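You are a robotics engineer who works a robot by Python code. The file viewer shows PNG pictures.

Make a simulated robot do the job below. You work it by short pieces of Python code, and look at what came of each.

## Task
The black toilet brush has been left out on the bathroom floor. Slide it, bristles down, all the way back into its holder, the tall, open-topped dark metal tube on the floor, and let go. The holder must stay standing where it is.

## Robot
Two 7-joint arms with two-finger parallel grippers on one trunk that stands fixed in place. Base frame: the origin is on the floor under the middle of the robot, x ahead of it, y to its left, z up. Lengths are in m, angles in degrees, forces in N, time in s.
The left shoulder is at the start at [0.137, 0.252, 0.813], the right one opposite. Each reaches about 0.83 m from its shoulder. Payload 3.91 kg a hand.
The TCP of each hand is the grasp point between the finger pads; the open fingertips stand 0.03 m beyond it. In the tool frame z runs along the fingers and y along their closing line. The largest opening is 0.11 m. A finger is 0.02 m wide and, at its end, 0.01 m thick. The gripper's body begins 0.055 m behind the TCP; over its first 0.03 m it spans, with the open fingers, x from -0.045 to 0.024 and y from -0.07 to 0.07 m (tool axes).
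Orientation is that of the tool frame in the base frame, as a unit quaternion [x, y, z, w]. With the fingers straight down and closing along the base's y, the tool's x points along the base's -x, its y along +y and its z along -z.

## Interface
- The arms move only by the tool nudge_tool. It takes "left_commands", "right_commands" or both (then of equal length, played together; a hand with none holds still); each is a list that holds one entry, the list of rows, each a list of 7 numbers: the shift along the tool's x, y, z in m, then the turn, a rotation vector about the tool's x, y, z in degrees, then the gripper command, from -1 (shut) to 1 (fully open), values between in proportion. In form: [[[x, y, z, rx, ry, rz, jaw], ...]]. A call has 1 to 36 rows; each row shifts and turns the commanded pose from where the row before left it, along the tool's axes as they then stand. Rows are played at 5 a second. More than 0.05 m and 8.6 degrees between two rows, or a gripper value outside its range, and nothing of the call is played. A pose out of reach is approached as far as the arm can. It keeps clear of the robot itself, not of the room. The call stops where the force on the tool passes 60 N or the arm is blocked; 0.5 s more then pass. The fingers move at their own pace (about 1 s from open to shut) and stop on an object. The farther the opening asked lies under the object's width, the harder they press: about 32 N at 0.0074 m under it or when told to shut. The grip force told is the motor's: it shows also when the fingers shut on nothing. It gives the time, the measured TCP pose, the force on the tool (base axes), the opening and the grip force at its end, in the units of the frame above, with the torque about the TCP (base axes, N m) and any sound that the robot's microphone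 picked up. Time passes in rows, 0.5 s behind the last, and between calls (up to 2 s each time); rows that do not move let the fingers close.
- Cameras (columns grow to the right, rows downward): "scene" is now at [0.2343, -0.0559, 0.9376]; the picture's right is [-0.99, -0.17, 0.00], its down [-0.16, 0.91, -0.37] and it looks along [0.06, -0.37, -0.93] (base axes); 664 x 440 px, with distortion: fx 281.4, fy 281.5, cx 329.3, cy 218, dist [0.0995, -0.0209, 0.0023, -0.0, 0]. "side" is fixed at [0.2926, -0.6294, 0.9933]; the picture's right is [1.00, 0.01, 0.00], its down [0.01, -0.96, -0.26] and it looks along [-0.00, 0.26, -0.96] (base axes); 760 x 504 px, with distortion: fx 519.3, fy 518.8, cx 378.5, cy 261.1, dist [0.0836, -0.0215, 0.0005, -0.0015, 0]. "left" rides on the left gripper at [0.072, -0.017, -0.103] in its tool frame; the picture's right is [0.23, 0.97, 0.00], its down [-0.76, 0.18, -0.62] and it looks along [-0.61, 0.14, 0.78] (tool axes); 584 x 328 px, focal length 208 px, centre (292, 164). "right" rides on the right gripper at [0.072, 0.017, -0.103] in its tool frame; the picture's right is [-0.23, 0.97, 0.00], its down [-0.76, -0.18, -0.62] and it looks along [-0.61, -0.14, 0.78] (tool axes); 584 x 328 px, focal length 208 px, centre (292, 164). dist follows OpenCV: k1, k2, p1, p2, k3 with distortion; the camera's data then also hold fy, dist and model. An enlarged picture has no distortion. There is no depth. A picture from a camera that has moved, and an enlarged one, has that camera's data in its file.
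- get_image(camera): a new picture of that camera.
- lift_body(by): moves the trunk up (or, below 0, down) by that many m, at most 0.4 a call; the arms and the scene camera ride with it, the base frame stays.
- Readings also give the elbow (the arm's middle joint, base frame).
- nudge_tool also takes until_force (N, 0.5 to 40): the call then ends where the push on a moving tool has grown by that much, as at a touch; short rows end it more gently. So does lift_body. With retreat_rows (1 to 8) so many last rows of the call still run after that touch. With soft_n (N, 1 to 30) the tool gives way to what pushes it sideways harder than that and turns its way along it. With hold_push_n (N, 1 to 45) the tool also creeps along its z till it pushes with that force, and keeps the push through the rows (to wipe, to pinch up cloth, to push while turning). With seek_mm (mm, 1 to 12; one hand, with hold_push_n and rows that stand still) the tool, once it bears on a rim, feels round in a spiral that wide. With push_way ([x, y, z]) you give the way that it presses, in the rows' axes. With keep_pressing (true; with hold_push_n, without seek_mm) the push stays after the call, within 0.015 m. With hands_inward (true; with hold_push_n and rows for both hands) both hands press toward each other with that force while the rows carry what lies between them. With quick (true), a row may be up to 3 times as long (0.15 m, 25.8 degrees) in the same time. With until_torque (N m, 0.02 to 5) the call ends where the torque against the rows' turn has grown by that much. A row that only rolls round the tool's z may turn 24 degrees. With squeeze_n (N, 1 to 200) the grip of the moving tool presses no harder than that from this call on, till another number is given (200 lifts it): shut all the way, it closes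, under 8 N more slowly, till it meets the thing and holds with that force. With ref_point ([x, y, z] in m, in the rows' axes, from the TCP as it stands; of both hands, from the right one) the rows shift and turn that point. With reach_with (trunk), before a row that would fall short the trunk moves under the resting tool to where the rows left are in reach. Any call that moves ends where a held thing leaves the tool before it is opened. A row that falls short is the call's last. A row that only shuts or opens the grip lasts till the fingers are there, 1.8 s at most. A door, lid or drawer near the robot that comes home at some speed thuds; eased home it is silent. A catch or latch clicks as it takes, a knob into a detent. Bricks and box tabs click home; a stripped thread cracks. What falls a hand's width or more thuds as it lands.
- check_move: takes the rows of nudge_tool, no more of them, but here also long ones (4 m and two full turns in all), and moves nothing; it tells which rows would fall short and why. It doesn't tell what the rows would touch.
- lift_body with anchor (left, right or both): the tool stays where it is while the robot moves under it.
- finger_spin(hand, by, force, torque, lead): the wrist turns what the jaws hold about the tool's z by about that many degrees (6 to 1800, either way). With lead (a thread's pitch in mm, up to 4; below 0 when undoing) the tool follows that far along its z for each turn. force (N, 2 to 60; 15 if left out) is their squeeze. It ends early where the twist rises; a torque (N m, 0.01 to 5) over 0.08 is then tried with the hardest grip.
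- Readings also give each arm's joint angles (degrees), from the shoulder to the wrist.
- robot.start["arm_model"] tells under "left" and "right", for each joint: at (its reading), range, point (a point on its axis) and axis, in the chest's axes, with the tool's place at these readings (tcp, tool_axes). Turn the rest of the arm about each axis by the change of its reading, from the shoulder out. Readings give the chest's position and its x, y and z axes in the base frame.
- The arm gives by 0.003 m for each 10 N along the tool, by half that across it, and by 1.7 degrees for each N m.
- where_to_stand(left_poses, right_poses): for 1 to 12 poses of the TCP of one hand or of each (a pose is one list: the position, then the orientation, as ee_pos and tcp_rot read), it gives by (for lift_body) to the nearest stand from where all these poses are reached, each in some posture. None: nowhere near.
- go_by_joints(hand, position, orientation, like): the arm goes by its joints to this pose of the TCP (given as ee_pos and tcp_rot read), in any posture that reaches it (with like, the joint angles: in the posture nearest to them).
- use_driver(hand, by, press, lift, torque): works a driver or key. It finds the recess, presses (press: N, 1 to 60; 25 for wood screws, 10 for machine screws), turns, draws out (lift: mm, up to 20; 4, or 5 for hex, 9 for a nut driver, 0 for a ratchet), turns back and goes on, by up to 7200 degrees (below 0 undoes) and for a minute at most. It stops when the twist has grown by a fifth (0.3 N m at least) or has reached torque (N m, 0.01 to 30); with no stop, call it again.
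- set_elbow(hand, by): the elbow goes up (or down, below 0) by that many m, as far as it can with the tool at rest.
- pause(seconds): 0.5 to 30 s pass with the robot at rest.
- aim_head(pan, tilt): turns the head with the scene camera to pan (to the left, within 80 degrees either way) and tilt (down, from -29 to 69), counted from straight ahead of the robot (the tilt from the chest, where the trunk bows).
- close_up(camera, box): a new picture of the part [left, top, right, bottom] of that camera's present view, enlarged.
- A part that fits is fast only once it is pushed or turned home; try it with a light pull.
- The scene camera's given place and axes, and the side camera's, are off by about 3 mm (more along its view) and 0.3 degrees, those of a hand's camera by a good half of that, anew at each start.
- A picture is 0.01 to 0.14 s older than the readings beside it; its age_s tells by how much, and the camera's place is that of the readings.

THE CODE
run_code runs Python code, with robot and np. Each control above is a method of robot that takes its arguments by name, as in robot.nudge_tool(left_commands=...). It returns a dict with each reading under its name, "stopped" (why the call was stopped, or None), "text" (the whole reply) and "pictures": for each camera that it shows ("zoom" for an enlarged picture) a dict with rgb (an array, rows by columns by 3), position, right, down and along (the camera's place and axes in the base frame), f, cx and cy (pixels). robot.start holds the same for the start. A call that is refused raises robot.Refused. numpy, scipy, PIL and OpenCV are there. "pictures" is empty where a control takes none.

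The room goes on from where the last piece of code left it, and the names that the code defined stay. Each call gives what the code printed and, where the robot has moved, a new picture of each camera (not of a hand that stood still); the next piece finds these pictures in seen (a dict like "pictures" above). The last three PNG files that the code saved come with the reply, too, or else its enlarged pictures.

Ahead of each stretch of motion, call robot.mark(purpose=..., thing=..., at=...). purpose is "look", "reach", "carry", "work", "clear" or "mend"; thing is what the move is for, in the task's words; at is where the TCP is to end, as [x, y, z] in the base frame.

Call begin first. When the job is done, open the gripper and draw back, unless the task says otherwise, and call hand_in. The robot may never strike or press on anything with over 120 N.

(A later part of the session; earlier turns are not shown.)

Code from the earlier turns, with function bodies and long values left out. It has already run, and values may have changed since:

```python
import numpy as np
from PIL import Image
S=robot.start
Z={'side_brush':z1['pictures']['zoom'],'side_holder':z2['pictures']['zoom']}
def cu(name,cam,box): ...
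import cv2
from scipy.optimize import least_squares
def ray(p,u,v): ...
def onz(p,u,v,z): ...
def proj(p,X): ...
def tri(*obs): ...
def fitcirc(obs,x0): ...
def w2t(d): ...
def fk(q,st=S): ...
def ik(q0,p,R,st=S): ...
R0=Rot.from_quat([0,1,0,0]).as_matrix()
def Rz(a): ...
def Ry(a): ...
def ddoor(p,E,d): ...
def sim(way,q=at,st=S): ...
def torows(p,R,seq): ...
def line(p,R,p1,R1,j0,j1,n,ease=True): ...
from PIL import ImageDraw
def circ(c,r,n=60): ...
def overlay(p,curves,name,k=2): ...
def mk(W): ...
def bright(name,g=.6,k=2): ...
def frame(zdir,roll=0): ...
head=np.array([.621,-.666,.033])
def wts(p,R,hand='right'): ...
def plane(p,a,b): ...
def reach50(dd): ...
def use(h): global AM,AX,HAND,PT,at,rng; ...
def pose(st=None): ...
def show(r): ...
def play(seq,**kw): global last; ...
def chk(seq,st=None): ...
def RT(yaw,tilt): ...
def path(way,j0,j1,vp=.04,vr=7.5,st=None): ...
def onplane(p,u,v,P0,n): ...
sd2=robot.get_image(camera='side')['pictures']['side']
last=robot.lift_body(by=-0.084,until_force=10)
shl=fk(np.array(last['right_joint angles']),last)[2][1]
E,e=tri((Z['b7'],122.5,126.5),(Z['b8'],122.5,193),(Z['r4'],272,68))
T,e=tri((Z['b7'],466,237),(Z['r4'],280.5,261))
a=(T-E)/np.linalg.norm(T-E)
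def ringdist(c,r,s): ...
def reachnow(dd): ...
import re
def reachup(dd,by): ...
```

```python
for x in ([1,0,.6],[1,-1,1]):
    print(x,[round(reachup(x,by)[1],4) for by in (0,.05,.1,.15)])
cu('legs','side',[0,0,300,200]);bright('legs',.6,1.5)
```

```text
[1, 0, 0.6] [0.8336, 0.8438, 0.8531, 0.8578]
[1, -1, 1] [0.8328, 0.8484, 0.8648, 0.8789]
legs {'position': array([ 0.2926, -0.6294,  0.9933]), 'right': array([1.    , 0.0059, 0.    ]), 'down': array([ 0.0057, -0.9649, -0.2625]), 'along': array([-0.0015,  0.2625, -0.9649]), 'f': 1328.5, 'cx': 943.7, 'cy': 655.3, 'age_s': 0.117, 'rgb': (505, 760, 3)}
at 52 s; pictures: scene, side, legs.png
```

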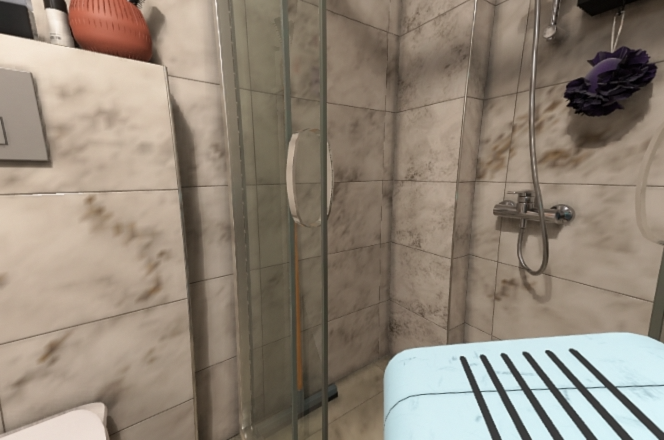

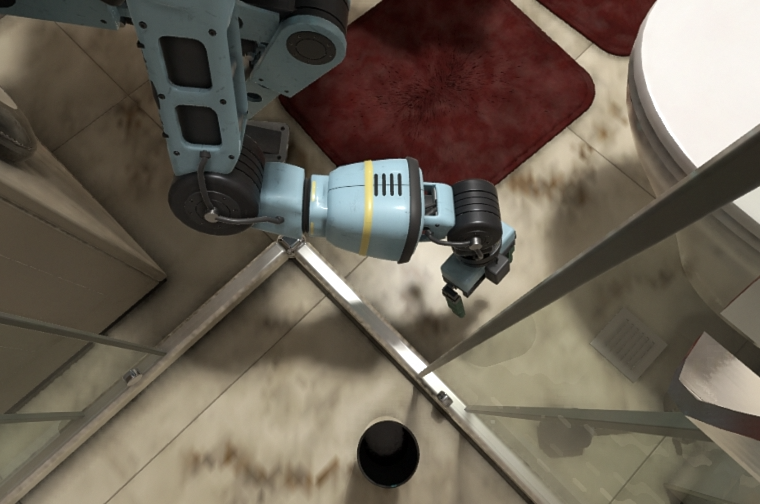

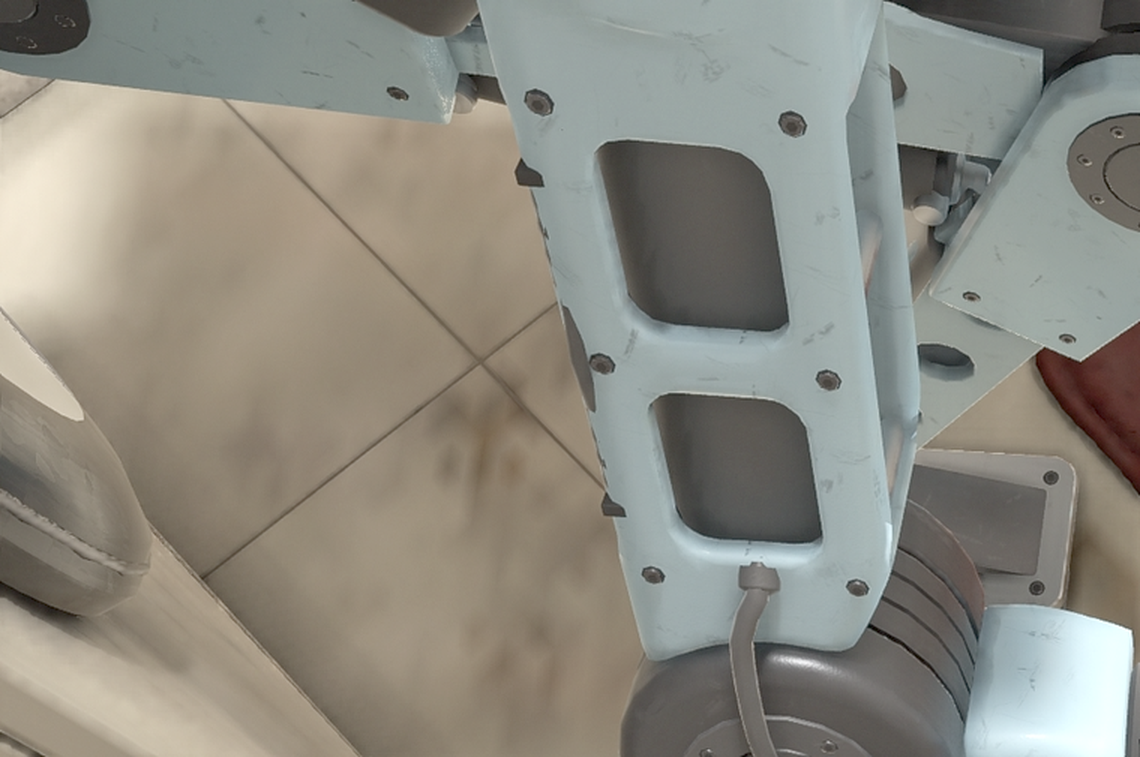

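```python
nM=np.array([.643,-.766,0]);pe=np.array([.44,-.268,0])
RM=RT(-50,0)
pa=pe+.032*nM+[0,0,.045]
sim([(pa,RM)],q=np.array(last['right_joint angles']),st=last);t=chk([(pa,RM),(pa-[0,0,.02],RM)]);print(t)
cu('m0','side',[400,60,620,250])
if t.startswith('every'):
    robot.mark(purpose='mend',thing='bath mat, as an aid to reach the brush',at=(pa-[0,0,.013]).tolist())
    r=play(path([(pa,RM)],1,-.95,vp=.03))
    r=play(line(*pose(),pa-[0,0,.02],RM,-.95,-.95,10,False),until_force=3)
```

```text
[ 0.461 -0.293  0.045] [ 52.   7.  -4.  56.   8. -60.  50.] err 0.000 elb [ 0.209 -0.288  0.414] dL 0.391 dR 0.333 wr dR 0.302
every row is in reach
m0 {'position': array([ 0.2926, -0.6294,  0.9933]), 'right': array([1.    , 0.0059, 0.    ]), 'down': array([ 0.0057, -0.9649, -0.2625]), 'along': array([-0.0015,  0.2625, -0.9649]), 'f': 1393.0, 'cx': 32.0, 'cy': 534.0, 'age_s': 0.117, 'rgb': (505, 760, 3)}
stopped None
time 54.5
right_ee_pos [0.459, -0.29, 0.0457]
right_tcp_rot [0.423, 0.906, 0.0, -0.001]
right_contact_force [0.1, 1.0, -0.3]
right_ft_torque [-0.01, -0.03, 0.0]
right_grip_width 0.0032
right_finger_force 0.0
right_joint angles [51.4, 6.3, -3.9, 56.8, 7.7, -60.5, 49.8]
right_elbow [0.2088, -0.2841, 0.4143]
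chest position [0.1405, -0.0001, 0.7566]
trunk travel left (down, up) [0.0, 0.514]
["right joints allow a turn about the tool's z of: [150.0, -260.0]"]
stopped stopped in row 10 (right hand): the force on the tool changed by as much as was asked; the commanded pose now lies on the row's line, as far along as the tool got
time 57.0
right_ee_pos [0.4618, -0.2926, 0.0305]
right_tcp_rot [0.423, 0.906, 0.0, -0.001]
right_contact_force [-0.1, -0.3, -1.4]
right_ft_torque [0.02, 0.03, 0.01]
right_grip_width 0.0032
right_finger_force 0.1
right_joint angles [54.3, 5.9, -3.9, 49.3, 7.8, -56.0, 48.9]
right_elbow [0.2235, -0.2852, 0.4171]
chest position [0.1406, -0.0001, 0.7566]
trunk travel left (down, up) [0.001, 0.515]
["right joints allow a turn about the tool's z of: [160.0, -260.0]", "stopped in row 10 (right hand): the force on the tool changed by as much as was asked; the commanded pose now lies on the row's line, as far along as the tool got"]
at 57 s; pictures: scene, right, side, m0.png
```

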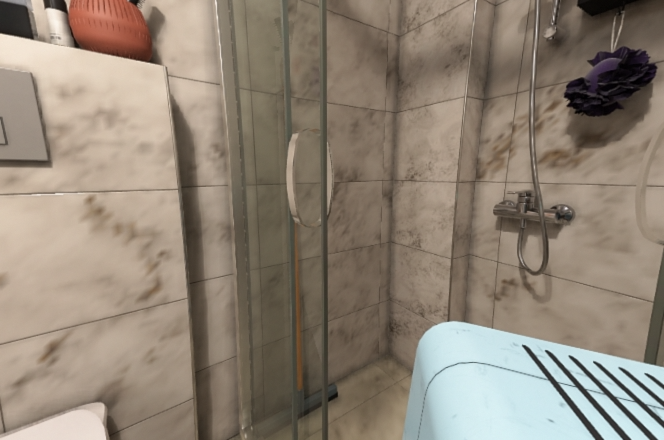

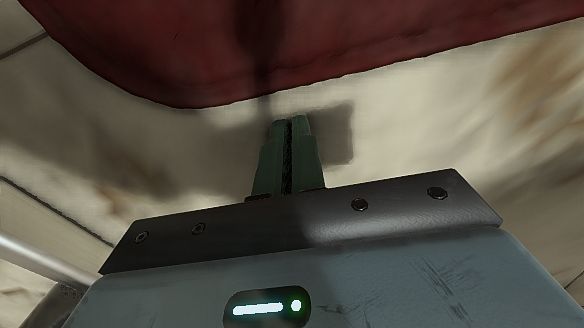

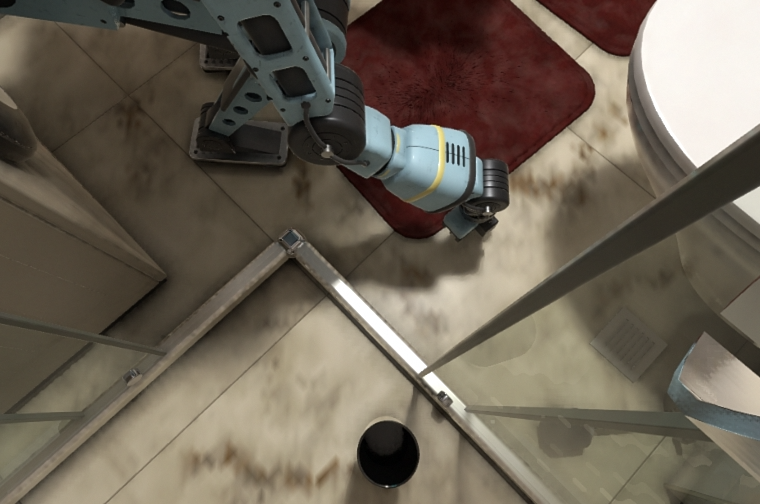

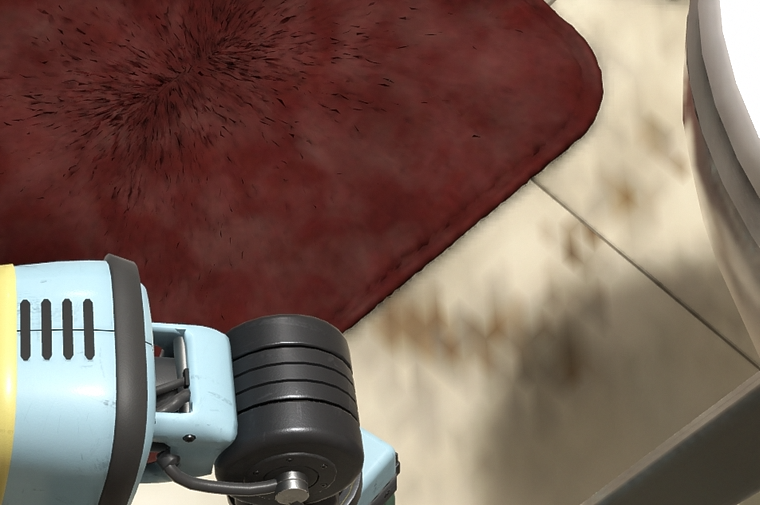

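```python
p_,R_=pose();up=p_+[0,0,.0015]
r=play([(up,RM,-.95)]+line(up,RM,up-.036*nM,RM,-.95,-.95,14,False),until_force=12)
cu('m1','side',[400,60,620,250])
```

```text
stopped None
time 60.3
right_ee_pos [0.4395, -0.2666, 0.0336]
right_tcp_rot [0.423, 0.906, -0.001, 0.003]
right_contact_force [2.4, -4.3, 4.4]
right_ft_torque [-0.08, -0.04, -0.01]
right_grip_width 0.0033
right_finger_force 0.9
right_joint angles [49.2, 4.0, -4.8, 56.7, 4.6, -57.9, 52.3]
right_elbow [0.1947, -0.2692, 0.41]
chest position [0.1404, 0.0, 0.7566]
trunk travel left (down, up) [0.001, 0.515]
["right joints allow a turn about the tool's z of: [70.0, -300.0]"]
m1 {'position': array([ 0.2926, -0.6294,  0.9933]), 'right': array([1.    , 0.0059, 0.    ]), 'down': array([ 0.0057, -0.9649, -0.2625]), 'along': array([-0.0015,  0.2625, -0.9649]), 'f': 1393.0, 'cx': 32.0, 'cy': 534.0, 'age_s': 0.114, 'rgb': (505, 760, 3)}
at 60 s; pictures: scene, right, side, m1.png
```

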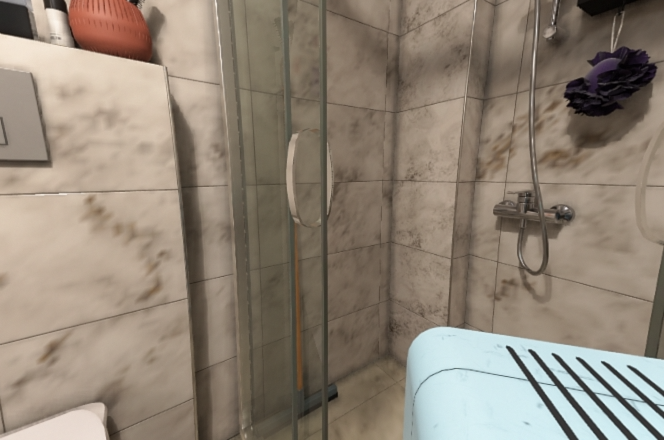

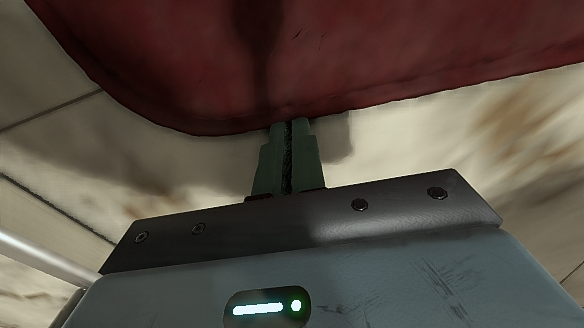

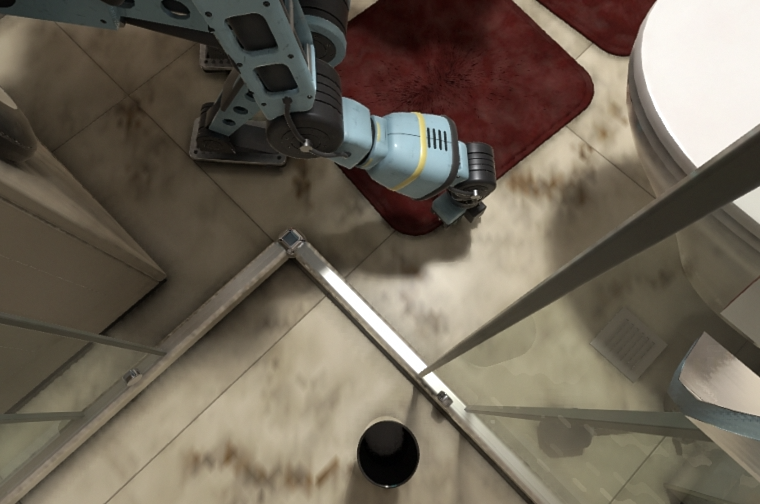

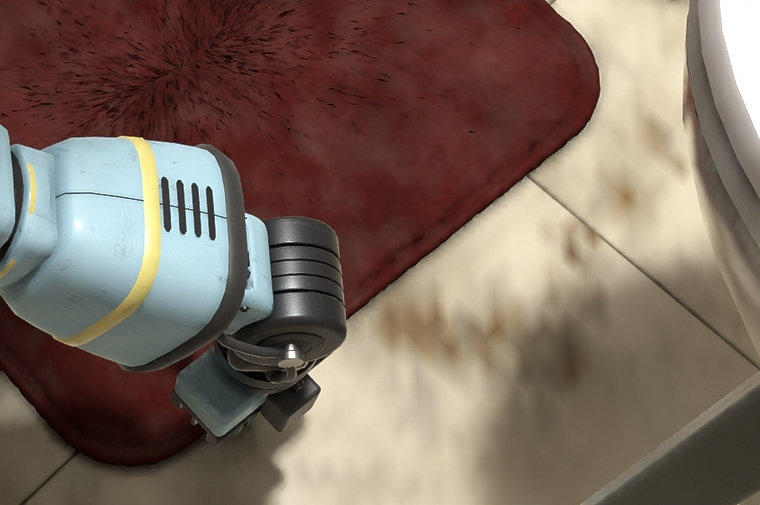

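```python
def redmask(p):
    a=cv2.GaussianBlur(p['rgb'],(3,3),0).astype(float);return (a[...,0]>1.55*a[...,1])&(a[...,0]>1.5*a[...,2])&(a[...,0]>18)&(a[...,1]<1.35*a[...,2])
def edgepts(p,z=.004):
    m=cv2.morphologyEx(redmask(p).astype(np.uint8),cv2.MORPH_CLOSE,np.ones((5,5),np.uint8))
    cn,_=cv2.findContours(m,cv2.RETR_EXTERNAL,cv2.CHAIN_APPROX_NONE);h,w=m.shape
    pts=np.vstack([c[:,0] for c in cn if cv2.contourArea(c)>300]);pts=pts[(pts[:,0]>2)&(pts[:,1]>2)&(pts[:,0]<w-3)&(pts[:,1]<h-3)][::2]
    return np.array([onz(p,u,v,z)[:2] for u,v in pts])
def sdf(P,cx,cy,th,a,b,r):
    c,s=np.cos(np.radians(th)),np.sin(np.radians(th));Q=np.abs((P-[cx,cy])@np.array([[c,-s],[s,c]]))-[a-r,b-r]
    return np.linalg.norm(np.maximum(Q,0),axis=1)+np.minimum(Q.max(1),0)-r
Pm=np.vstack([edgepts(sd2),edgepts(Z['now2_right']),edgepts(S['pictures']['left'])])
x0=[.41,.015,41,.27,.228,.05];Pm=Pm[np.abs(sdf(Pm,*x0))<.025]
f=least_squares(lambda q:sdf(Pm,*q),x0,loss='cauchy',f_scale=.002);MAT0=f.x;print('first place',np.round(MAT0,4),np.median(np.abs(f.fun)))
def fitmat(pics,x0,tol=.025):
    P=np.vstack([edgepts(p) for p in pics]);P=P[np.abs(sdf(P,*x0,*MAT0[3:]))<tol]
    f=least_squares(lambda q:sdf(P,*q,*MAT0[3:]),x0,loss='cauchy',f_scale=.002);return f.x,len(P),np.median(np.abs(f.fun))
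print('first, side only',fitmat([sd2],MAT0[:3]))
M1=fitmat([seen['side'],seen['right']],MAT0[:3]);print('now',M1);M1=M1[0]
Z['r_mat']=seen['right']
cu('tipz','right',[200,80,380,170]);bright('tipz',.6)
```

```text
first place [4.09200e-01 2.21000e-02 4.06684e+01 2.72200e-01 2.40700e-01 6.74000e-02] 0.0015834817908987192
first, side only (array([4.10874732e-01, 2.17472501e-02, 4.04441832e+01]), 280, np.float64(0.0007202503863082549))
now (array([4.08032897e-01, 2.81351360e-02, 3.94316430e+01]), 519, np.float64(0.0007586117573642054))
tipz {'position': array([ 0.4075, -0.1992,  0.1358]), 'right': array([8.922e-01, 4.517e-01, 4.000e-04]), 'down': array([ 0.3519, -0.6956,  0.6264]), 'along': array([ 0.2832, -0.5587, -0.7795]), 'f': 676.5, 'cx': 298.5, 'cy': 290.5, 'age_s': 0.041, 'rgb': (328, 584, 3)}
at 60 s; pictures: tipz.png
```

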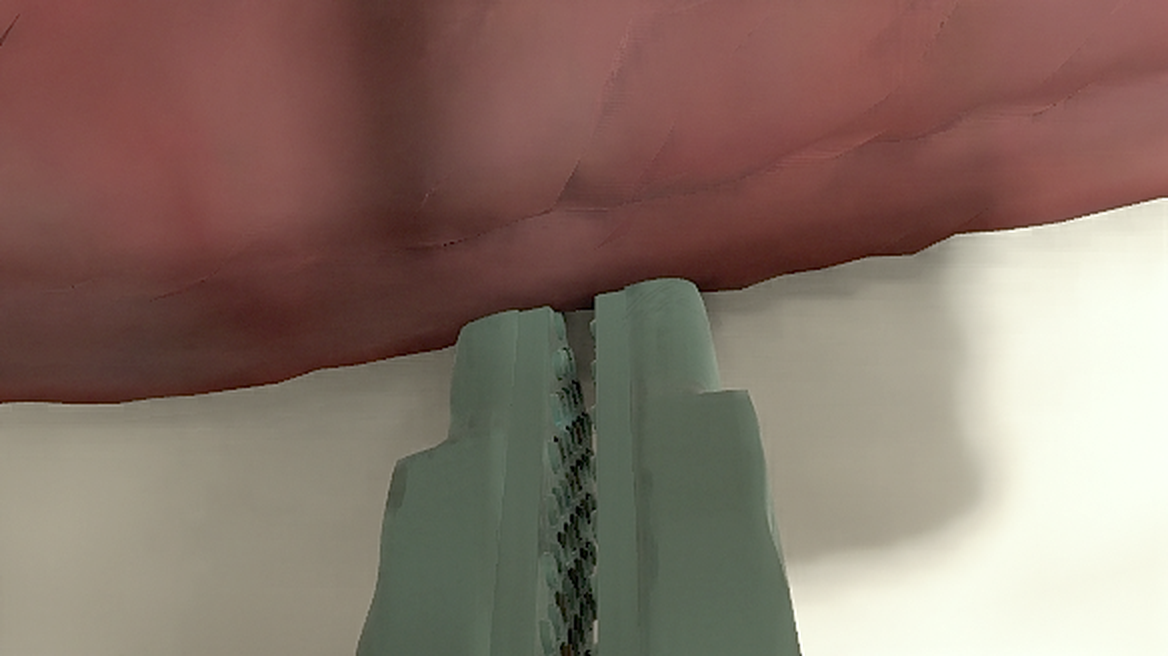

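```python
P2=np.vstack([edgepts(Z['look2']),edgepts(S['pictures']['left']),edgepts(sd2)])
c4=np.array([onz(Z['look2'],u,v,.004)[:2] for u,v in [(241,169),(344,148),(392,254),(261,291)]]);print(c4)
x2=[*c4.mean(0),40,.28,.23,.06];P2=P2[(np.abs(sdf(P2,*x2))<.03)&(np.abs(sdf(P2,*MAT0))>.012)]
f=least_squares(lambda q:sdf(P2,*q),x2,loss='cauchy',f_scale=.003);MAT2=f.x;print('mat2',np.round(MAT2,4))
def outline(q,n=10):
    cx,cy,th,a_,b_,r_=q;pts=[]
    for k,(sx,sy) in enumerate([(1,1),(-1,1),(-1,-1),(1,-1)]):
        t=np.radians(np.linspace(90*k,90*k+90,n));pts.append(np.c_[sx*(a_-r_)+r_*np.cos(t),sy*(b_-r_)+r_*np.sin(t)])
    return np.vstack(pts)@Rz(th)[:2,:2].T+[cx,cy]
def drawmap(polys,name='map.png'):
    im=Image.new('RGB',(1000,1100),'white');dr=ImageDraw.Draw(im);T_=lambda P:[(150+750*p[0],430-750*p[1]) for p in P]
    for g in np.arange(-.8,1.21,.1):
        dr.line(T_([(g,-1),(g,1)]),fill='#ddd');dr.line(T_([(-1,g),(2,g)]),fill='#ddd');dr.text(T_([(g,.55)])[0],'%.1f'%g,fill='black');dr.text(T_([(-.19,g)])[0],'%.1f'%g,fill='black')
    base=[([(.367,-.582),(.72,-.947)],'blue'),([(.448,-.638),(.735,-.935)],'blue'),([(-.2,-.64),(.125,-.335),(.367,-.582)],'gray'),([(.9,-.87),(.793,-.758),(1.15,-.39)],'black'),
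      ([(.871,-.569),(.753,-.467),(.66,-.365),(.627,-.321),(.611,-.261),(.613,-.199),(.638,-.135),(.718,-.081),(.8,-.079),(.95,-.15)],'black'),([E[:2],T[:2]],'black'),(circ([.3058,-.6945,0],.043),'black'),(circ(head,.035),'black'),
      ([(-.1,-.16),(.104,-.16),(.104,-.063),(-.1,-.063)],'teal'),([(-.1,.16),(.104,.16),(.104,.063),(-.1,.063)],'teal'),(np.vstack([outline(MAT2),outline(MAT2)[:1]]),'brown')]
    for P,c in base+polys:dr.line(T_(P),fill=c,width=2)
    im.save(name)
cl=lambda P:np.vstack([P,P[:1]])
drawmap([(cl(outline(np.r_[M1,MAT0[3:]])),'red')])
def RS(phi,al,roll=0):
    return Rz(phi)@Ry(-al)@Rz(-90)@R0@Rz(roll)
def tcp_from_tip(Pt,R,w): return np.array(Pt)-.03*R[:,2]+.5*w*R[:,1]
print(np.round(RS(75,15),2))
CC=np.r_[M1[:2]+Rz(M1[2])[:2,:2]@[-(MAT0[3]-MAT0[5]),-(MAT0[4]-MAT0[5])],0];print(CC)
phi=76;ef=np.array([np.cos(np.radians(phi)),np.sin(np.radians(phi)),0]);Pe=CC-MAT0[5]*ef
wy=[(tcp_from_tip(Pe+adv*ef+[0,0,h],RS(phi,al),.07),RS(phi,al)) for adv,h,al in [(-.01,.003,15),(0,.02,25),(.005,.045,45),(.01,.08,60),(.02,.12,70),(.07,.14,76)]]
wy+=[([.32,-.33,.19],RS(30,72)),([.333,-.373,.2],RS(-12,72))]
sim(wy,q=np.array(last['right_joint angles']),st=last);print(chk(wy))
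Z['tl']=Z['r6'];bright('tl',.6)
```

```text
[[0.87287364 0.83878847]
 [1.23176614 0.5000251 ]
 [0.81783393 0.07389046]
 [0.46333406 0.4078372 ]]
mat2 [ 0.8439  0.4571 46.2968  0.2916  0.239   0.0629]
[[-0.97  0.25  0.07]
 [ 0.26  0.93  0.25]
 [-0.    0.26 -0.97]]
[ 0.3598974  -0.23581226  0.        ]
[ 0.347 -0.286  0.041] [ 33.  18. -12.  72.  36. -51.   9.] err 0.000 elb [ 0.103 -0.349  0.426] dL 0.271 dR 0.352 wr dR 0.249
[ 0.348 -0.283  0.062] [ 31.  21. -10.  74.  52. -51.  -1.] err 0.000 elb [ 0.093 -0.365  0.433] dL 0.253 dR 0.350 wr dR 0.223
[ 0.346 -0.293  0.091] [ 31.  23.  -3.  67.  81. -60. -26.] err 0.000 elb [ 0.094 -0.379  0.438] dL 0.245 dR 0.341 wr dR 0.166
[ 0.344 -0.3    0.125] [ 32.  23.   2.  61.  95. -73. -37.] err 0.000 elb [ 0.1   -0.383  0.439] dL 0.247 dR 0.333 wr dR 0.137
[ 0.345 -0.298  0.163] [ 31.  23.   5.  63. 103. -81. -38.] err 0.000 elb [ 0.095 -0.386  0.441] dL 0.241 dR 0.336 wr dR 0.129
[ 0.356 -0.253  0.181] [ 31.  20.   4.  67. 104. -81. -36.] err 0.000 elb [ 0.092 -0.366  0.434] dL 0.252 dR 0.350 wr dR 0.159
[ 0.32 -0.33  0.19] [ 11.   4.  25.  82. 115. -57. -34.] err 0.000 elb [-0.021 -0.29   0.46 ] dL 0.259 dR 0.486 wr dR 0.260
[ 0.333 -0.373  0.2  ] [ 14. -18.  37.  91. 121. -34. -37.] err 0.000 elb [-0.005 -0.167  0.461] dL 0.382 dR 0.557 wr dR 0.324
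every row is in reach
at 60 s; pictures: scene, side, map.png, tl.png
```

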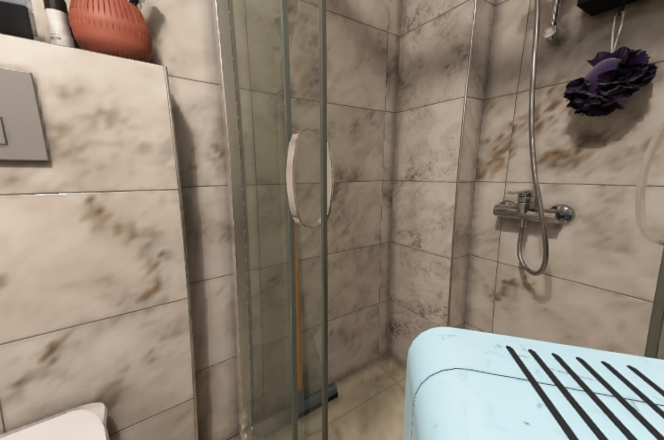

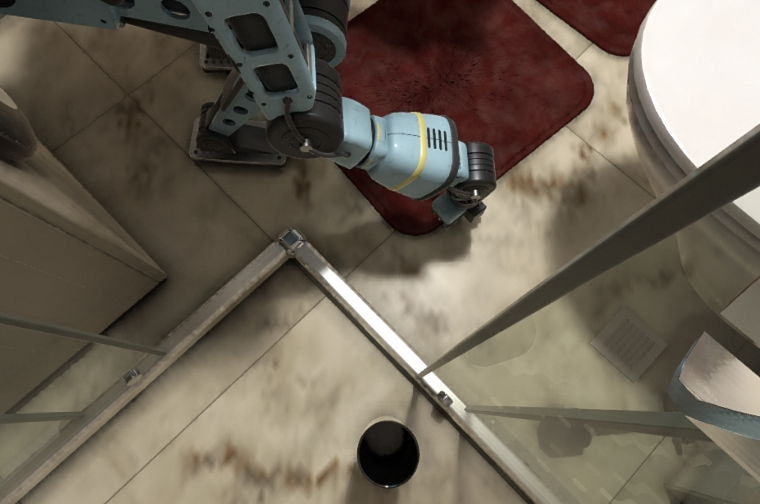

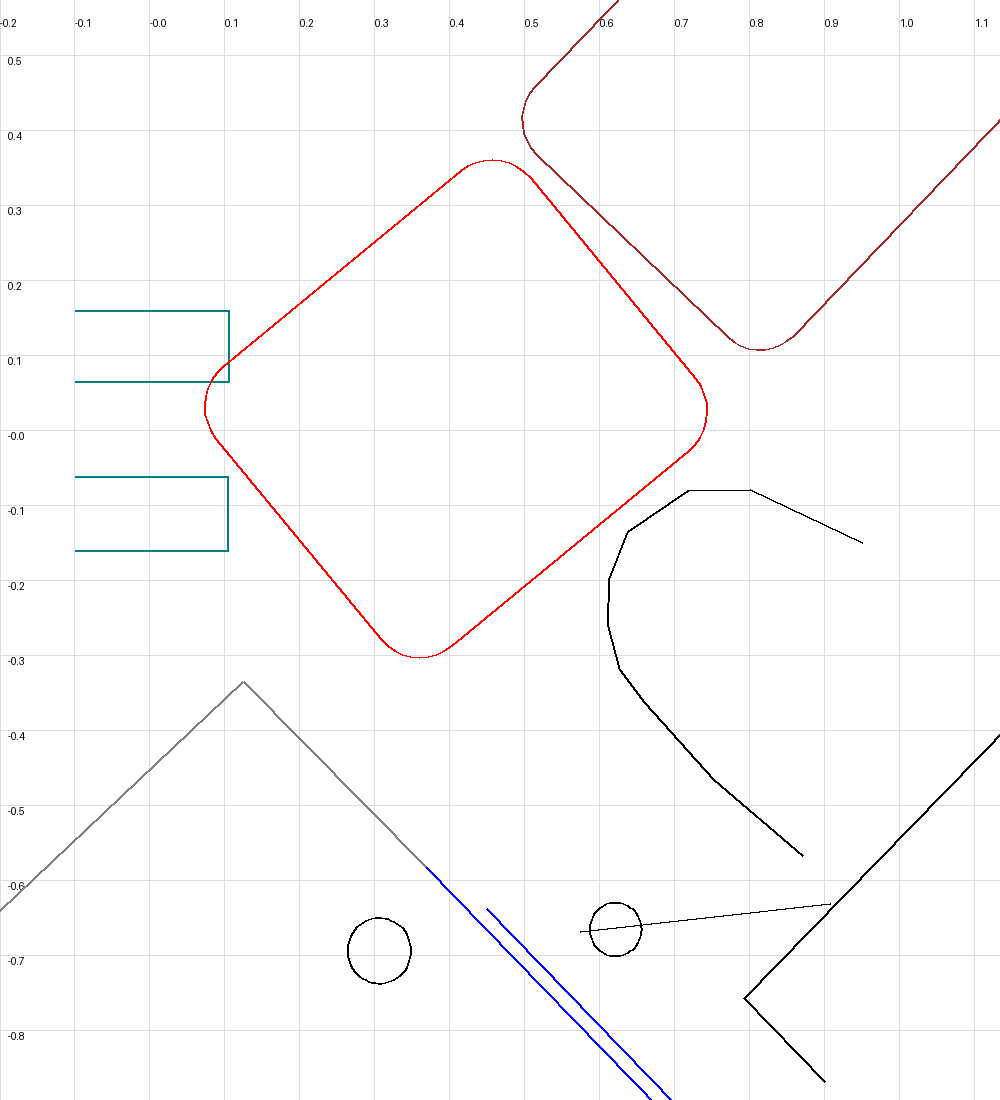

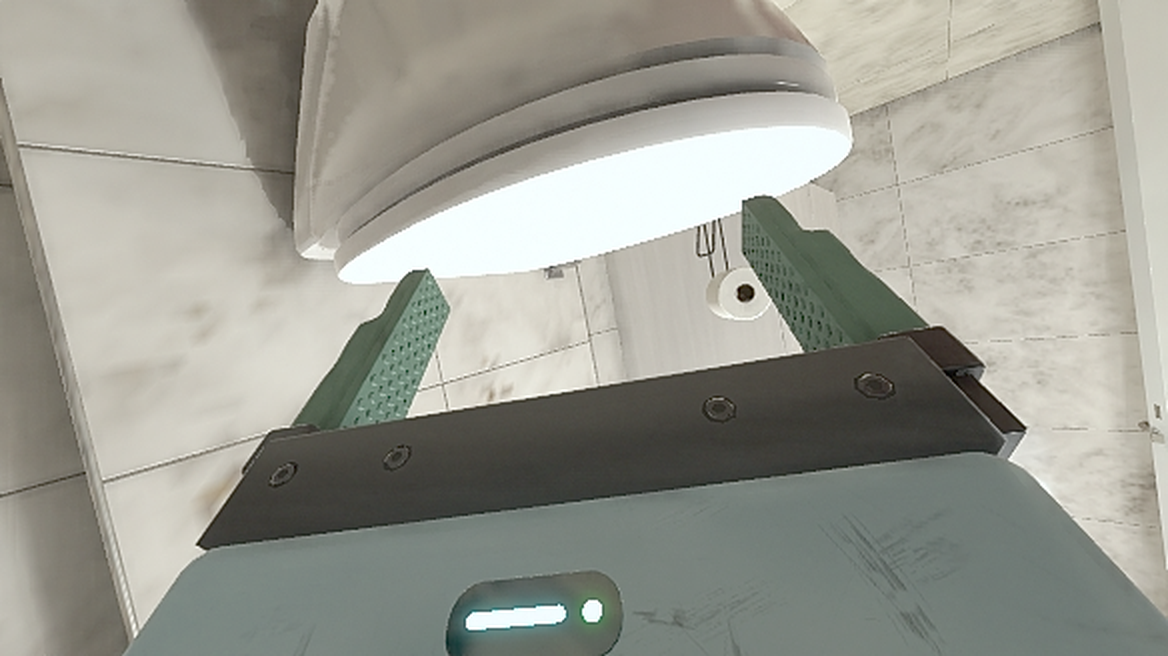

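```python
def pad(seq,n): return seq+[seq[-1]]*(n-len(seq))
def play2(sl,sr,**kw):
    global last
    n=max(len(sl),len(sr));use('left');rl=torows(*pose(),pad(sl,n));use('right');rr=torows(*pose(),pad(sr,n))
    last=robot.nudge_tool(left_commands=[rl],right_commands=[rr],**kw)
    use('left');show(last);use('right');show(last);return last
jw=lambda w:2*w/.11-1
use('left');PL=np.array([.456,.375,.045]);RL=RT(90,0);wl=[([.46,.35,.16],RT(92,12)),(PL,RL)]
sim(wl,q=np.array(last['left_joint angles']),st=last);tl=chk(wl);print(tl);sl=path(wl,1,-.95,vp=.03)
use('right');p_,R_=pose();WS=.08;R15=RS(phi,15)
wr=[(p_+.006*nM+[0,0,.025],R_),(tcp_from_tip(Pe-.012*ef+[0.01,0,.03],R15,WS),RS(70,10)),(tcp_from_tip(Pe-.012*ef+[0,0,.012],R15,WS),R15)]
tr=chk(wr);print(tr);sr=path(wr,-.95,jw(WS),vp=.015,vr=5);print(len(sl),len(sr))
if tl.startswith('every') and tr.startswith('every'):
    robot.mark(purpose='mend',thing='bath mat, as an aid to reach the brush',at=wr[-1][0].tolist())
    r=play2(sl,sr)
```

```text
[0.46 0.35 0.16] [ 44.   2.   8.  87. -10. -83.  85.] err 0.000 elb [0.162 0.266 0.408] dL 0.845 dR 0.871 wr dR 0.895
[0.456 0.375 0.045] [ 54.   7.  13.  51.   7. -59.  73.] err 0.000 elb [0.219 0.3   0.418] dL 0.895 dR 0.893 wr dR 0.959
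every row is in reach
every row is in reach
12 13
stopped None
time 63.4
left_ee_pos [0.4553, 0.3739, 0.0429]
left_tcp_rot [0.709, -0.706, 0.0, -0.001]
left_contact_force [-0.9, -0.6, 0.6]
left_ft_torque [0.0, -0.01, 0.0]
left_grip_width 0.0034
left_finger_force 0.0
left_joint angles [53.8, 6.4, 14.0, 51.3, 5.4, -58.9, 72.9]
left_elbow [0.2229, 0.2949, 0.4169]
chest position [0.1406, -0.0001, 0.7565]
trunk travel left (down, up) [0.001, 0.515]
["left joints allow a turn about the tool's z of: [280.0, -140.0]", "right joints allow a turn about the tool's z of: [110.0, -350.0]"]
stopped None
time 63.4
right_ee_pos [0.3475, -0.2808, 0.0507]
right_tcp_rot [0.118, 0.984, 0.129, 0.014]
right_contact_force [0.6, -0.1, 0.1]
right_ft_torque [0.0, 0.01, -0.03]
right_grip_width 0.08
right_finger_force 0.0
right_joint angles [31.9, 18.4, -11.8, 74.8, 34.9, -52.4, 10.3]
right_elbow [0.0997, -0.3513, 0.4277]
chest position [0.1406, -0.0001, 0.7565]
trunk travel left (down, up) [0.001, 0.515]
["left joints allow a turn about the tool's z of: [280.0, -140.0]", "right joints allow a turn about the tool's z of: [110.0, -350.0]"]
at 63 s; pictures: scene, right, left, side
```

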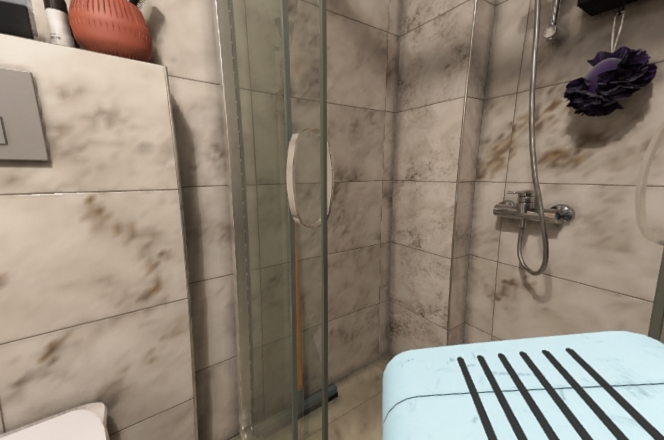

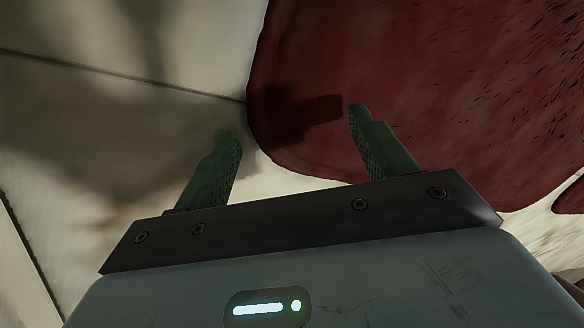

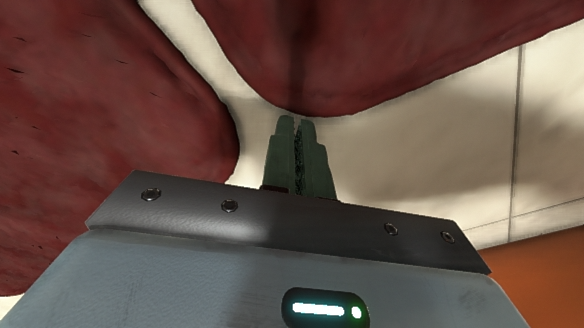

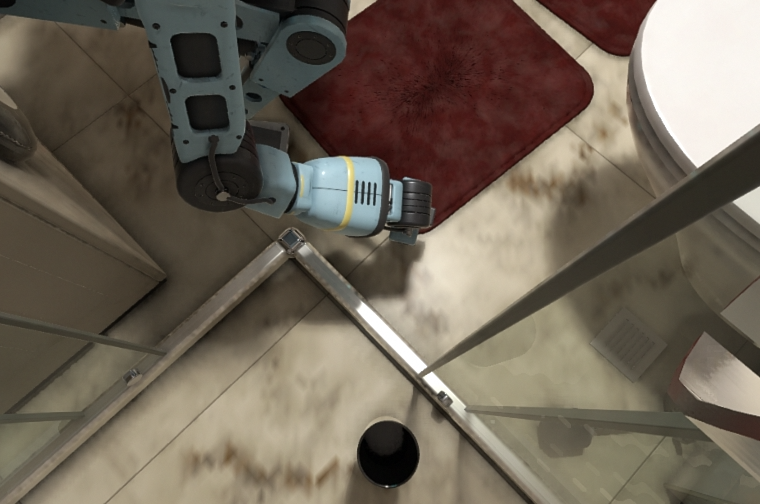

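```python
print('far edge',onz(seen['left'],298,114,.004),onz(seen['left'],325,117,.004),'near edge',onz(seen['right'],247,110,.004),onz(seen['right'],250,130,.004),Pe)
use('left');p_,R_=pose();r=play(line(p_,R_,p_+[0,0,-.018],R_,-.95,-.95,9,False),until_force=3)
use('right');p_,R_=pose();r=play(line(p_,R_,p_+[0,0,-.018],R_,jw(WS),jw(WS),9,False),until_force=2.5)
def tip(w=None):
    p,R=pose();w=w or last[HAND+'_grip_width'];return p+.03*R[:,2]-.5*w*R[:,1]
print('pad edge',tip())
cu('sc0','right',[170,70,330,190]);bright('sc0',.6)
```

```text
far edge [0.45216437 0.3659434  0.004     ] [0.43208545 0.36358906 0.004     ] near edge [ 0.32512892 -0.29435402  0.004     ] [ 0.33949557 -0.30142274  0.004     ] [ 0.34360064 -0.30117498  0.        ]
stopped stopped in row 8 (left hand): the force on the tool changed by as much as was asked; the commanded pose now lies on the row's line, as far along as the tool got
time 65.4
left_ee_pos [0.4557, 0.3749, 0.0318]
left_tcp_rot [0.709, -0.706, -0.001, -0.002]
left_contact_force [0.4, -0.9, 0.2]
left_ft_torque [0.01, 0.02, 0.0]
left_grip_width 0.0034
left_finger_force 0.0
left_joint angles [55.8, 6.8, 13.9, 45.8, 5.4, -55.5, 72.5]
left_elbow [0.2315, 0.2995, 0.4192]
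chest position [0.1406, -0.0001, 0.7565]
trunk travel left (down, up) [0.001, 0.515]
["left joints allow a turn about the tool's z of: [280.0, -130.0]", "stopped in row 8 (left hand): the force on the tool changed by as much as was asked; the commanded pose now lies on the row's line, as far along as the tool got"]
stopped stopped in row 6 (right hand): the force on the tool changed by as much as was asked; the commanded pose now lies on the row's line, as far along as the tool got
time 67.1
right_ee_pos [0.3485, -0.282, 0.0422]
right_tcp_rot [0.12, 0.984, 0.13, 0.013]
right_contact_force [-0.6, 0.6, 0.6]
right_ft_torque [-0.01, 0.03, -0.03]
right_grip_width 0.0799
right_finger_force 0.0
right_joint angles [32.9, 17.9, -12.0, 72.1, 35.3, -51.1, 9.4]
right_elbow [0.1034, -0.3489, 0.4247]
chest position [0.1406, -0.0001, 0.7565]
trunk travel left (down, up) [0.001, 0.515]
["right joints allow a turn about the tool's z of: [110.0, -350.0]", "stopped in row 6 (right hand): the force on the tool changed by as much as was asked; the commanded pose now lies on the row's line, as far along as the tool got"]
pad edge [ 0.34090187 -0.31186476  0.00287612]
sc0 {'position': array([ 0.2752, -0.2739,  0.1467]), 'right': array([0.4455, 0.8595, 0.2505]), 'down': array([ 0.6636, -0.5049,  0.5521]), 'along': array([ 0.601 , -0.0797, -0.7953]), 'f': 570.0, 'cx': 406.8, 'cy': 256.9, 'age_s': 0.038, 'rgb': (328, 584, 3)}
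at 67 s; pictures: scene, right, left, side, sc0.png
```

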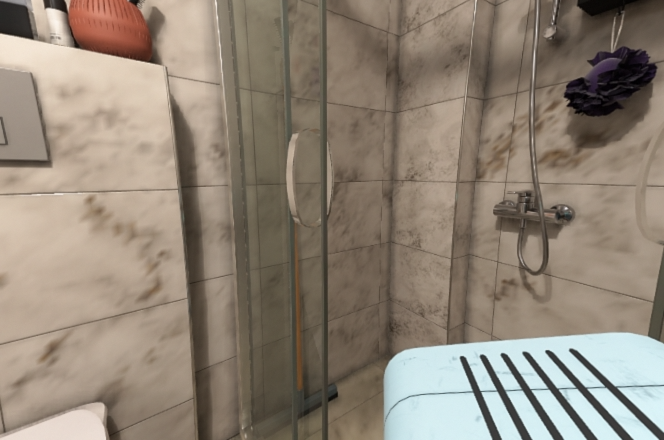

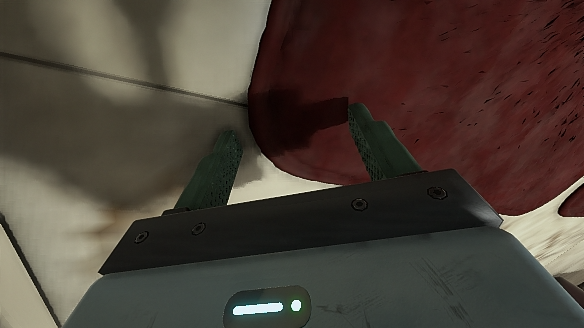

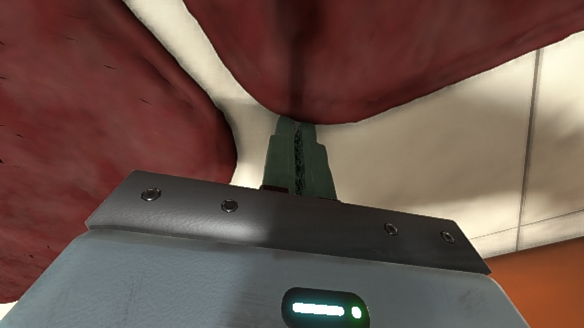

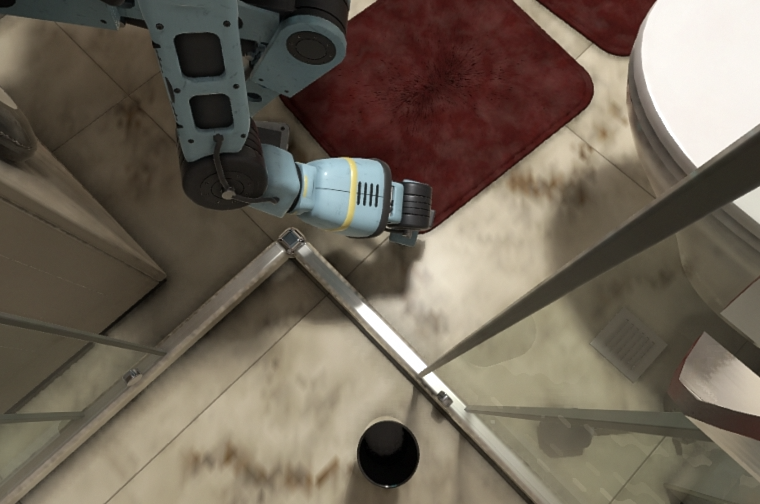

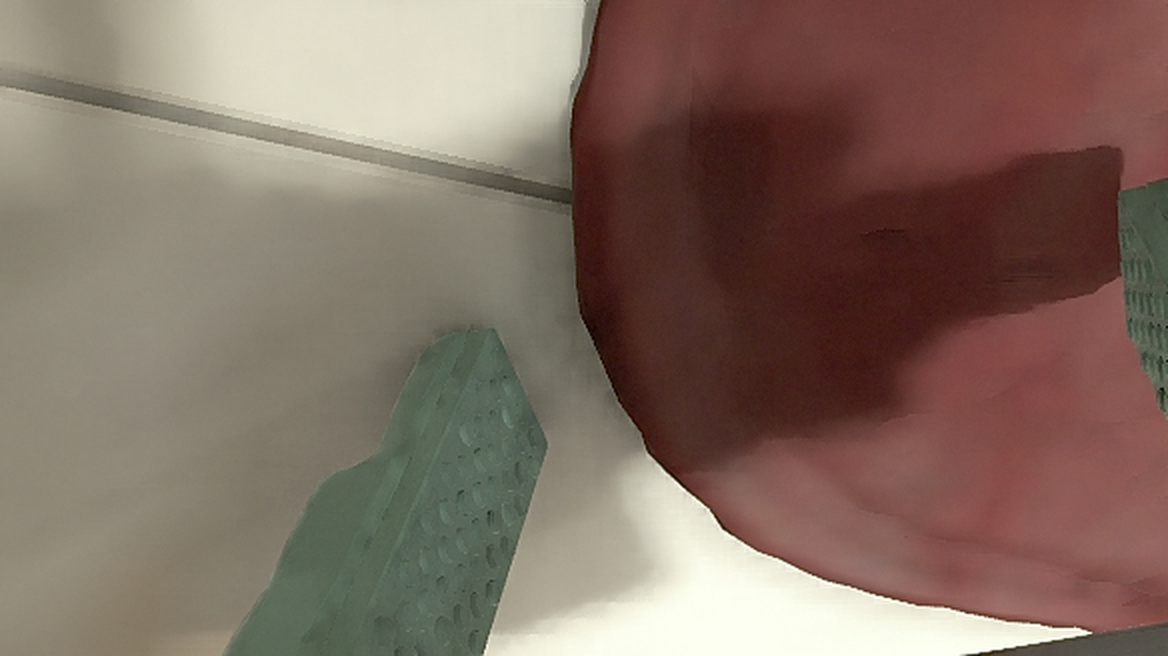

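```python
def warp(p,z,xr,yr,res=.0007):
    X,Y=np.meshgrid(np.arange(*xr,res),np.arange(*yr,res));uv=proj(p,np.c_[X.ravel(),Y.ravel(),np.full(X.size,z)]).astype(np.float32)
    return cv2.remap(p['rgb'],uv[:,0].reshape(X.shape),uv[:,1].reshape(X.shape),cv2.INTER_LINEAR).astype(np.float32)
A_=robot.get_image(camera='right')['pictures']['right'];B_=robot.close_up(camera='side',box=[400,60,520,160])['pictures']['zoom']
def hp(a):
    g=np.log(a[...,0]+a[...,1]+a[...,2]+10);g=cv2.GaussianBlur(g,(0,0),1.5)-cv2.GaussianBlur(g,(0,0),10);return (g-g.mean())/g.std()
for z in np.arange(.004,.033,.002):
    print(round(z,3),[round(float((hp(warp(A_,z,xr,yr))*hp(warp(B_,z,xr,yr))).mean()),3) for xr,yr in [((.36,.44),(-.13,-.06)),((.43,.5),(-.15,-.08))]])
```

```text
0.004 [0.089, 0.087]
0.006 [0.16, 0.165]
0.008 [0.206, 0.208]
0.01 [0.152, 0.23]
0.012 [0.131, 0.243]
0.014 [0.127, 0.214]
0.016 [0.122, 0.201]
0.018 [0.12, 0.194]
0.02 [0.104, 0.01]
0.022 [0.085, -0.027]
0.024 [0.061, -0.024]
0.026 [0.055, -0.003]
0.028 [0.112, 0.092]
0.03 [0.147, 0.1]
0.032 [0.09, 0.037]
at 67 s; pictures: 424_zoom.png
```

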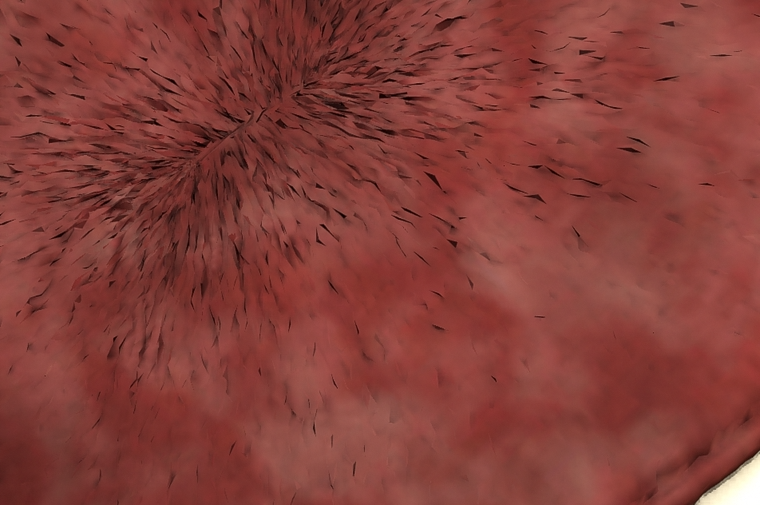

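```python
p_,R_=pose();r=play(line(p_,R_,p_+.022*ef,R_,jw(WS),jw(WS),11,False),until_force=9)
print('pad edge',tip(),'left',last['left_contact_force'],last['left_ee_pos'])
cu('sc1','right',[170,70,330,190]);bright('sc1',.6)
```

```text
stopped stopped in row 11 (right hand): the force on the tool changed by as much as was asked; the commanded pose now lies on the row's line, as far along as the tool got
time 70.3
right_ee_pos [0.3516, -0.2655, 0.0428]
right_tcp_rot [0.121, 0.985, 0.125, 0.012]
right_contact_force [-0.3, -1.5, 1.0]
right_ft_torque [-0.07, 0.0, -0.01]
right_grip_width 0.08
right_finger_force 0.7
right_joint angles [33.4, 16.2, -12.7, 72.6, 31.8, -51.8, 12.1]
right_elbow [0.1076, -0.3393, 0.4235]
chest position [0.1405, -0.0001, 0.7565]
trunk travel left (down, up) [0.001, 0.515]
["right joints allow a turn about the tool's z of: [100.0, -350.0]", "stopped in row 11 (right hand): the force on the tool changed by as much as was asked; the commanded pose now lies on the row's line, as far along as the tool got"]
pad edge [ 0.34380685 -0.29578451  0.0037857 ] left [0.8, 0.8, 0.5] [0.4559, 0.3754, 0.0323]
sc1 {'position': array([ 0.2787, -0.2562,  0.1469]), 'right': array([0.4506, 0.86  , 0.2396]), 'down': array([ 0.6628, -0.5021,  0.5556]), 'along': array([ 0.5981, -0.0915, -0.7962]), 'f': 570.0, 'cx': 406.8, 'cy': 256.9, 'age_s': 0.048, 'rgb': (328, 584, 3)}
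at 70 s; pictures: scene, right, side, sc1.png
```

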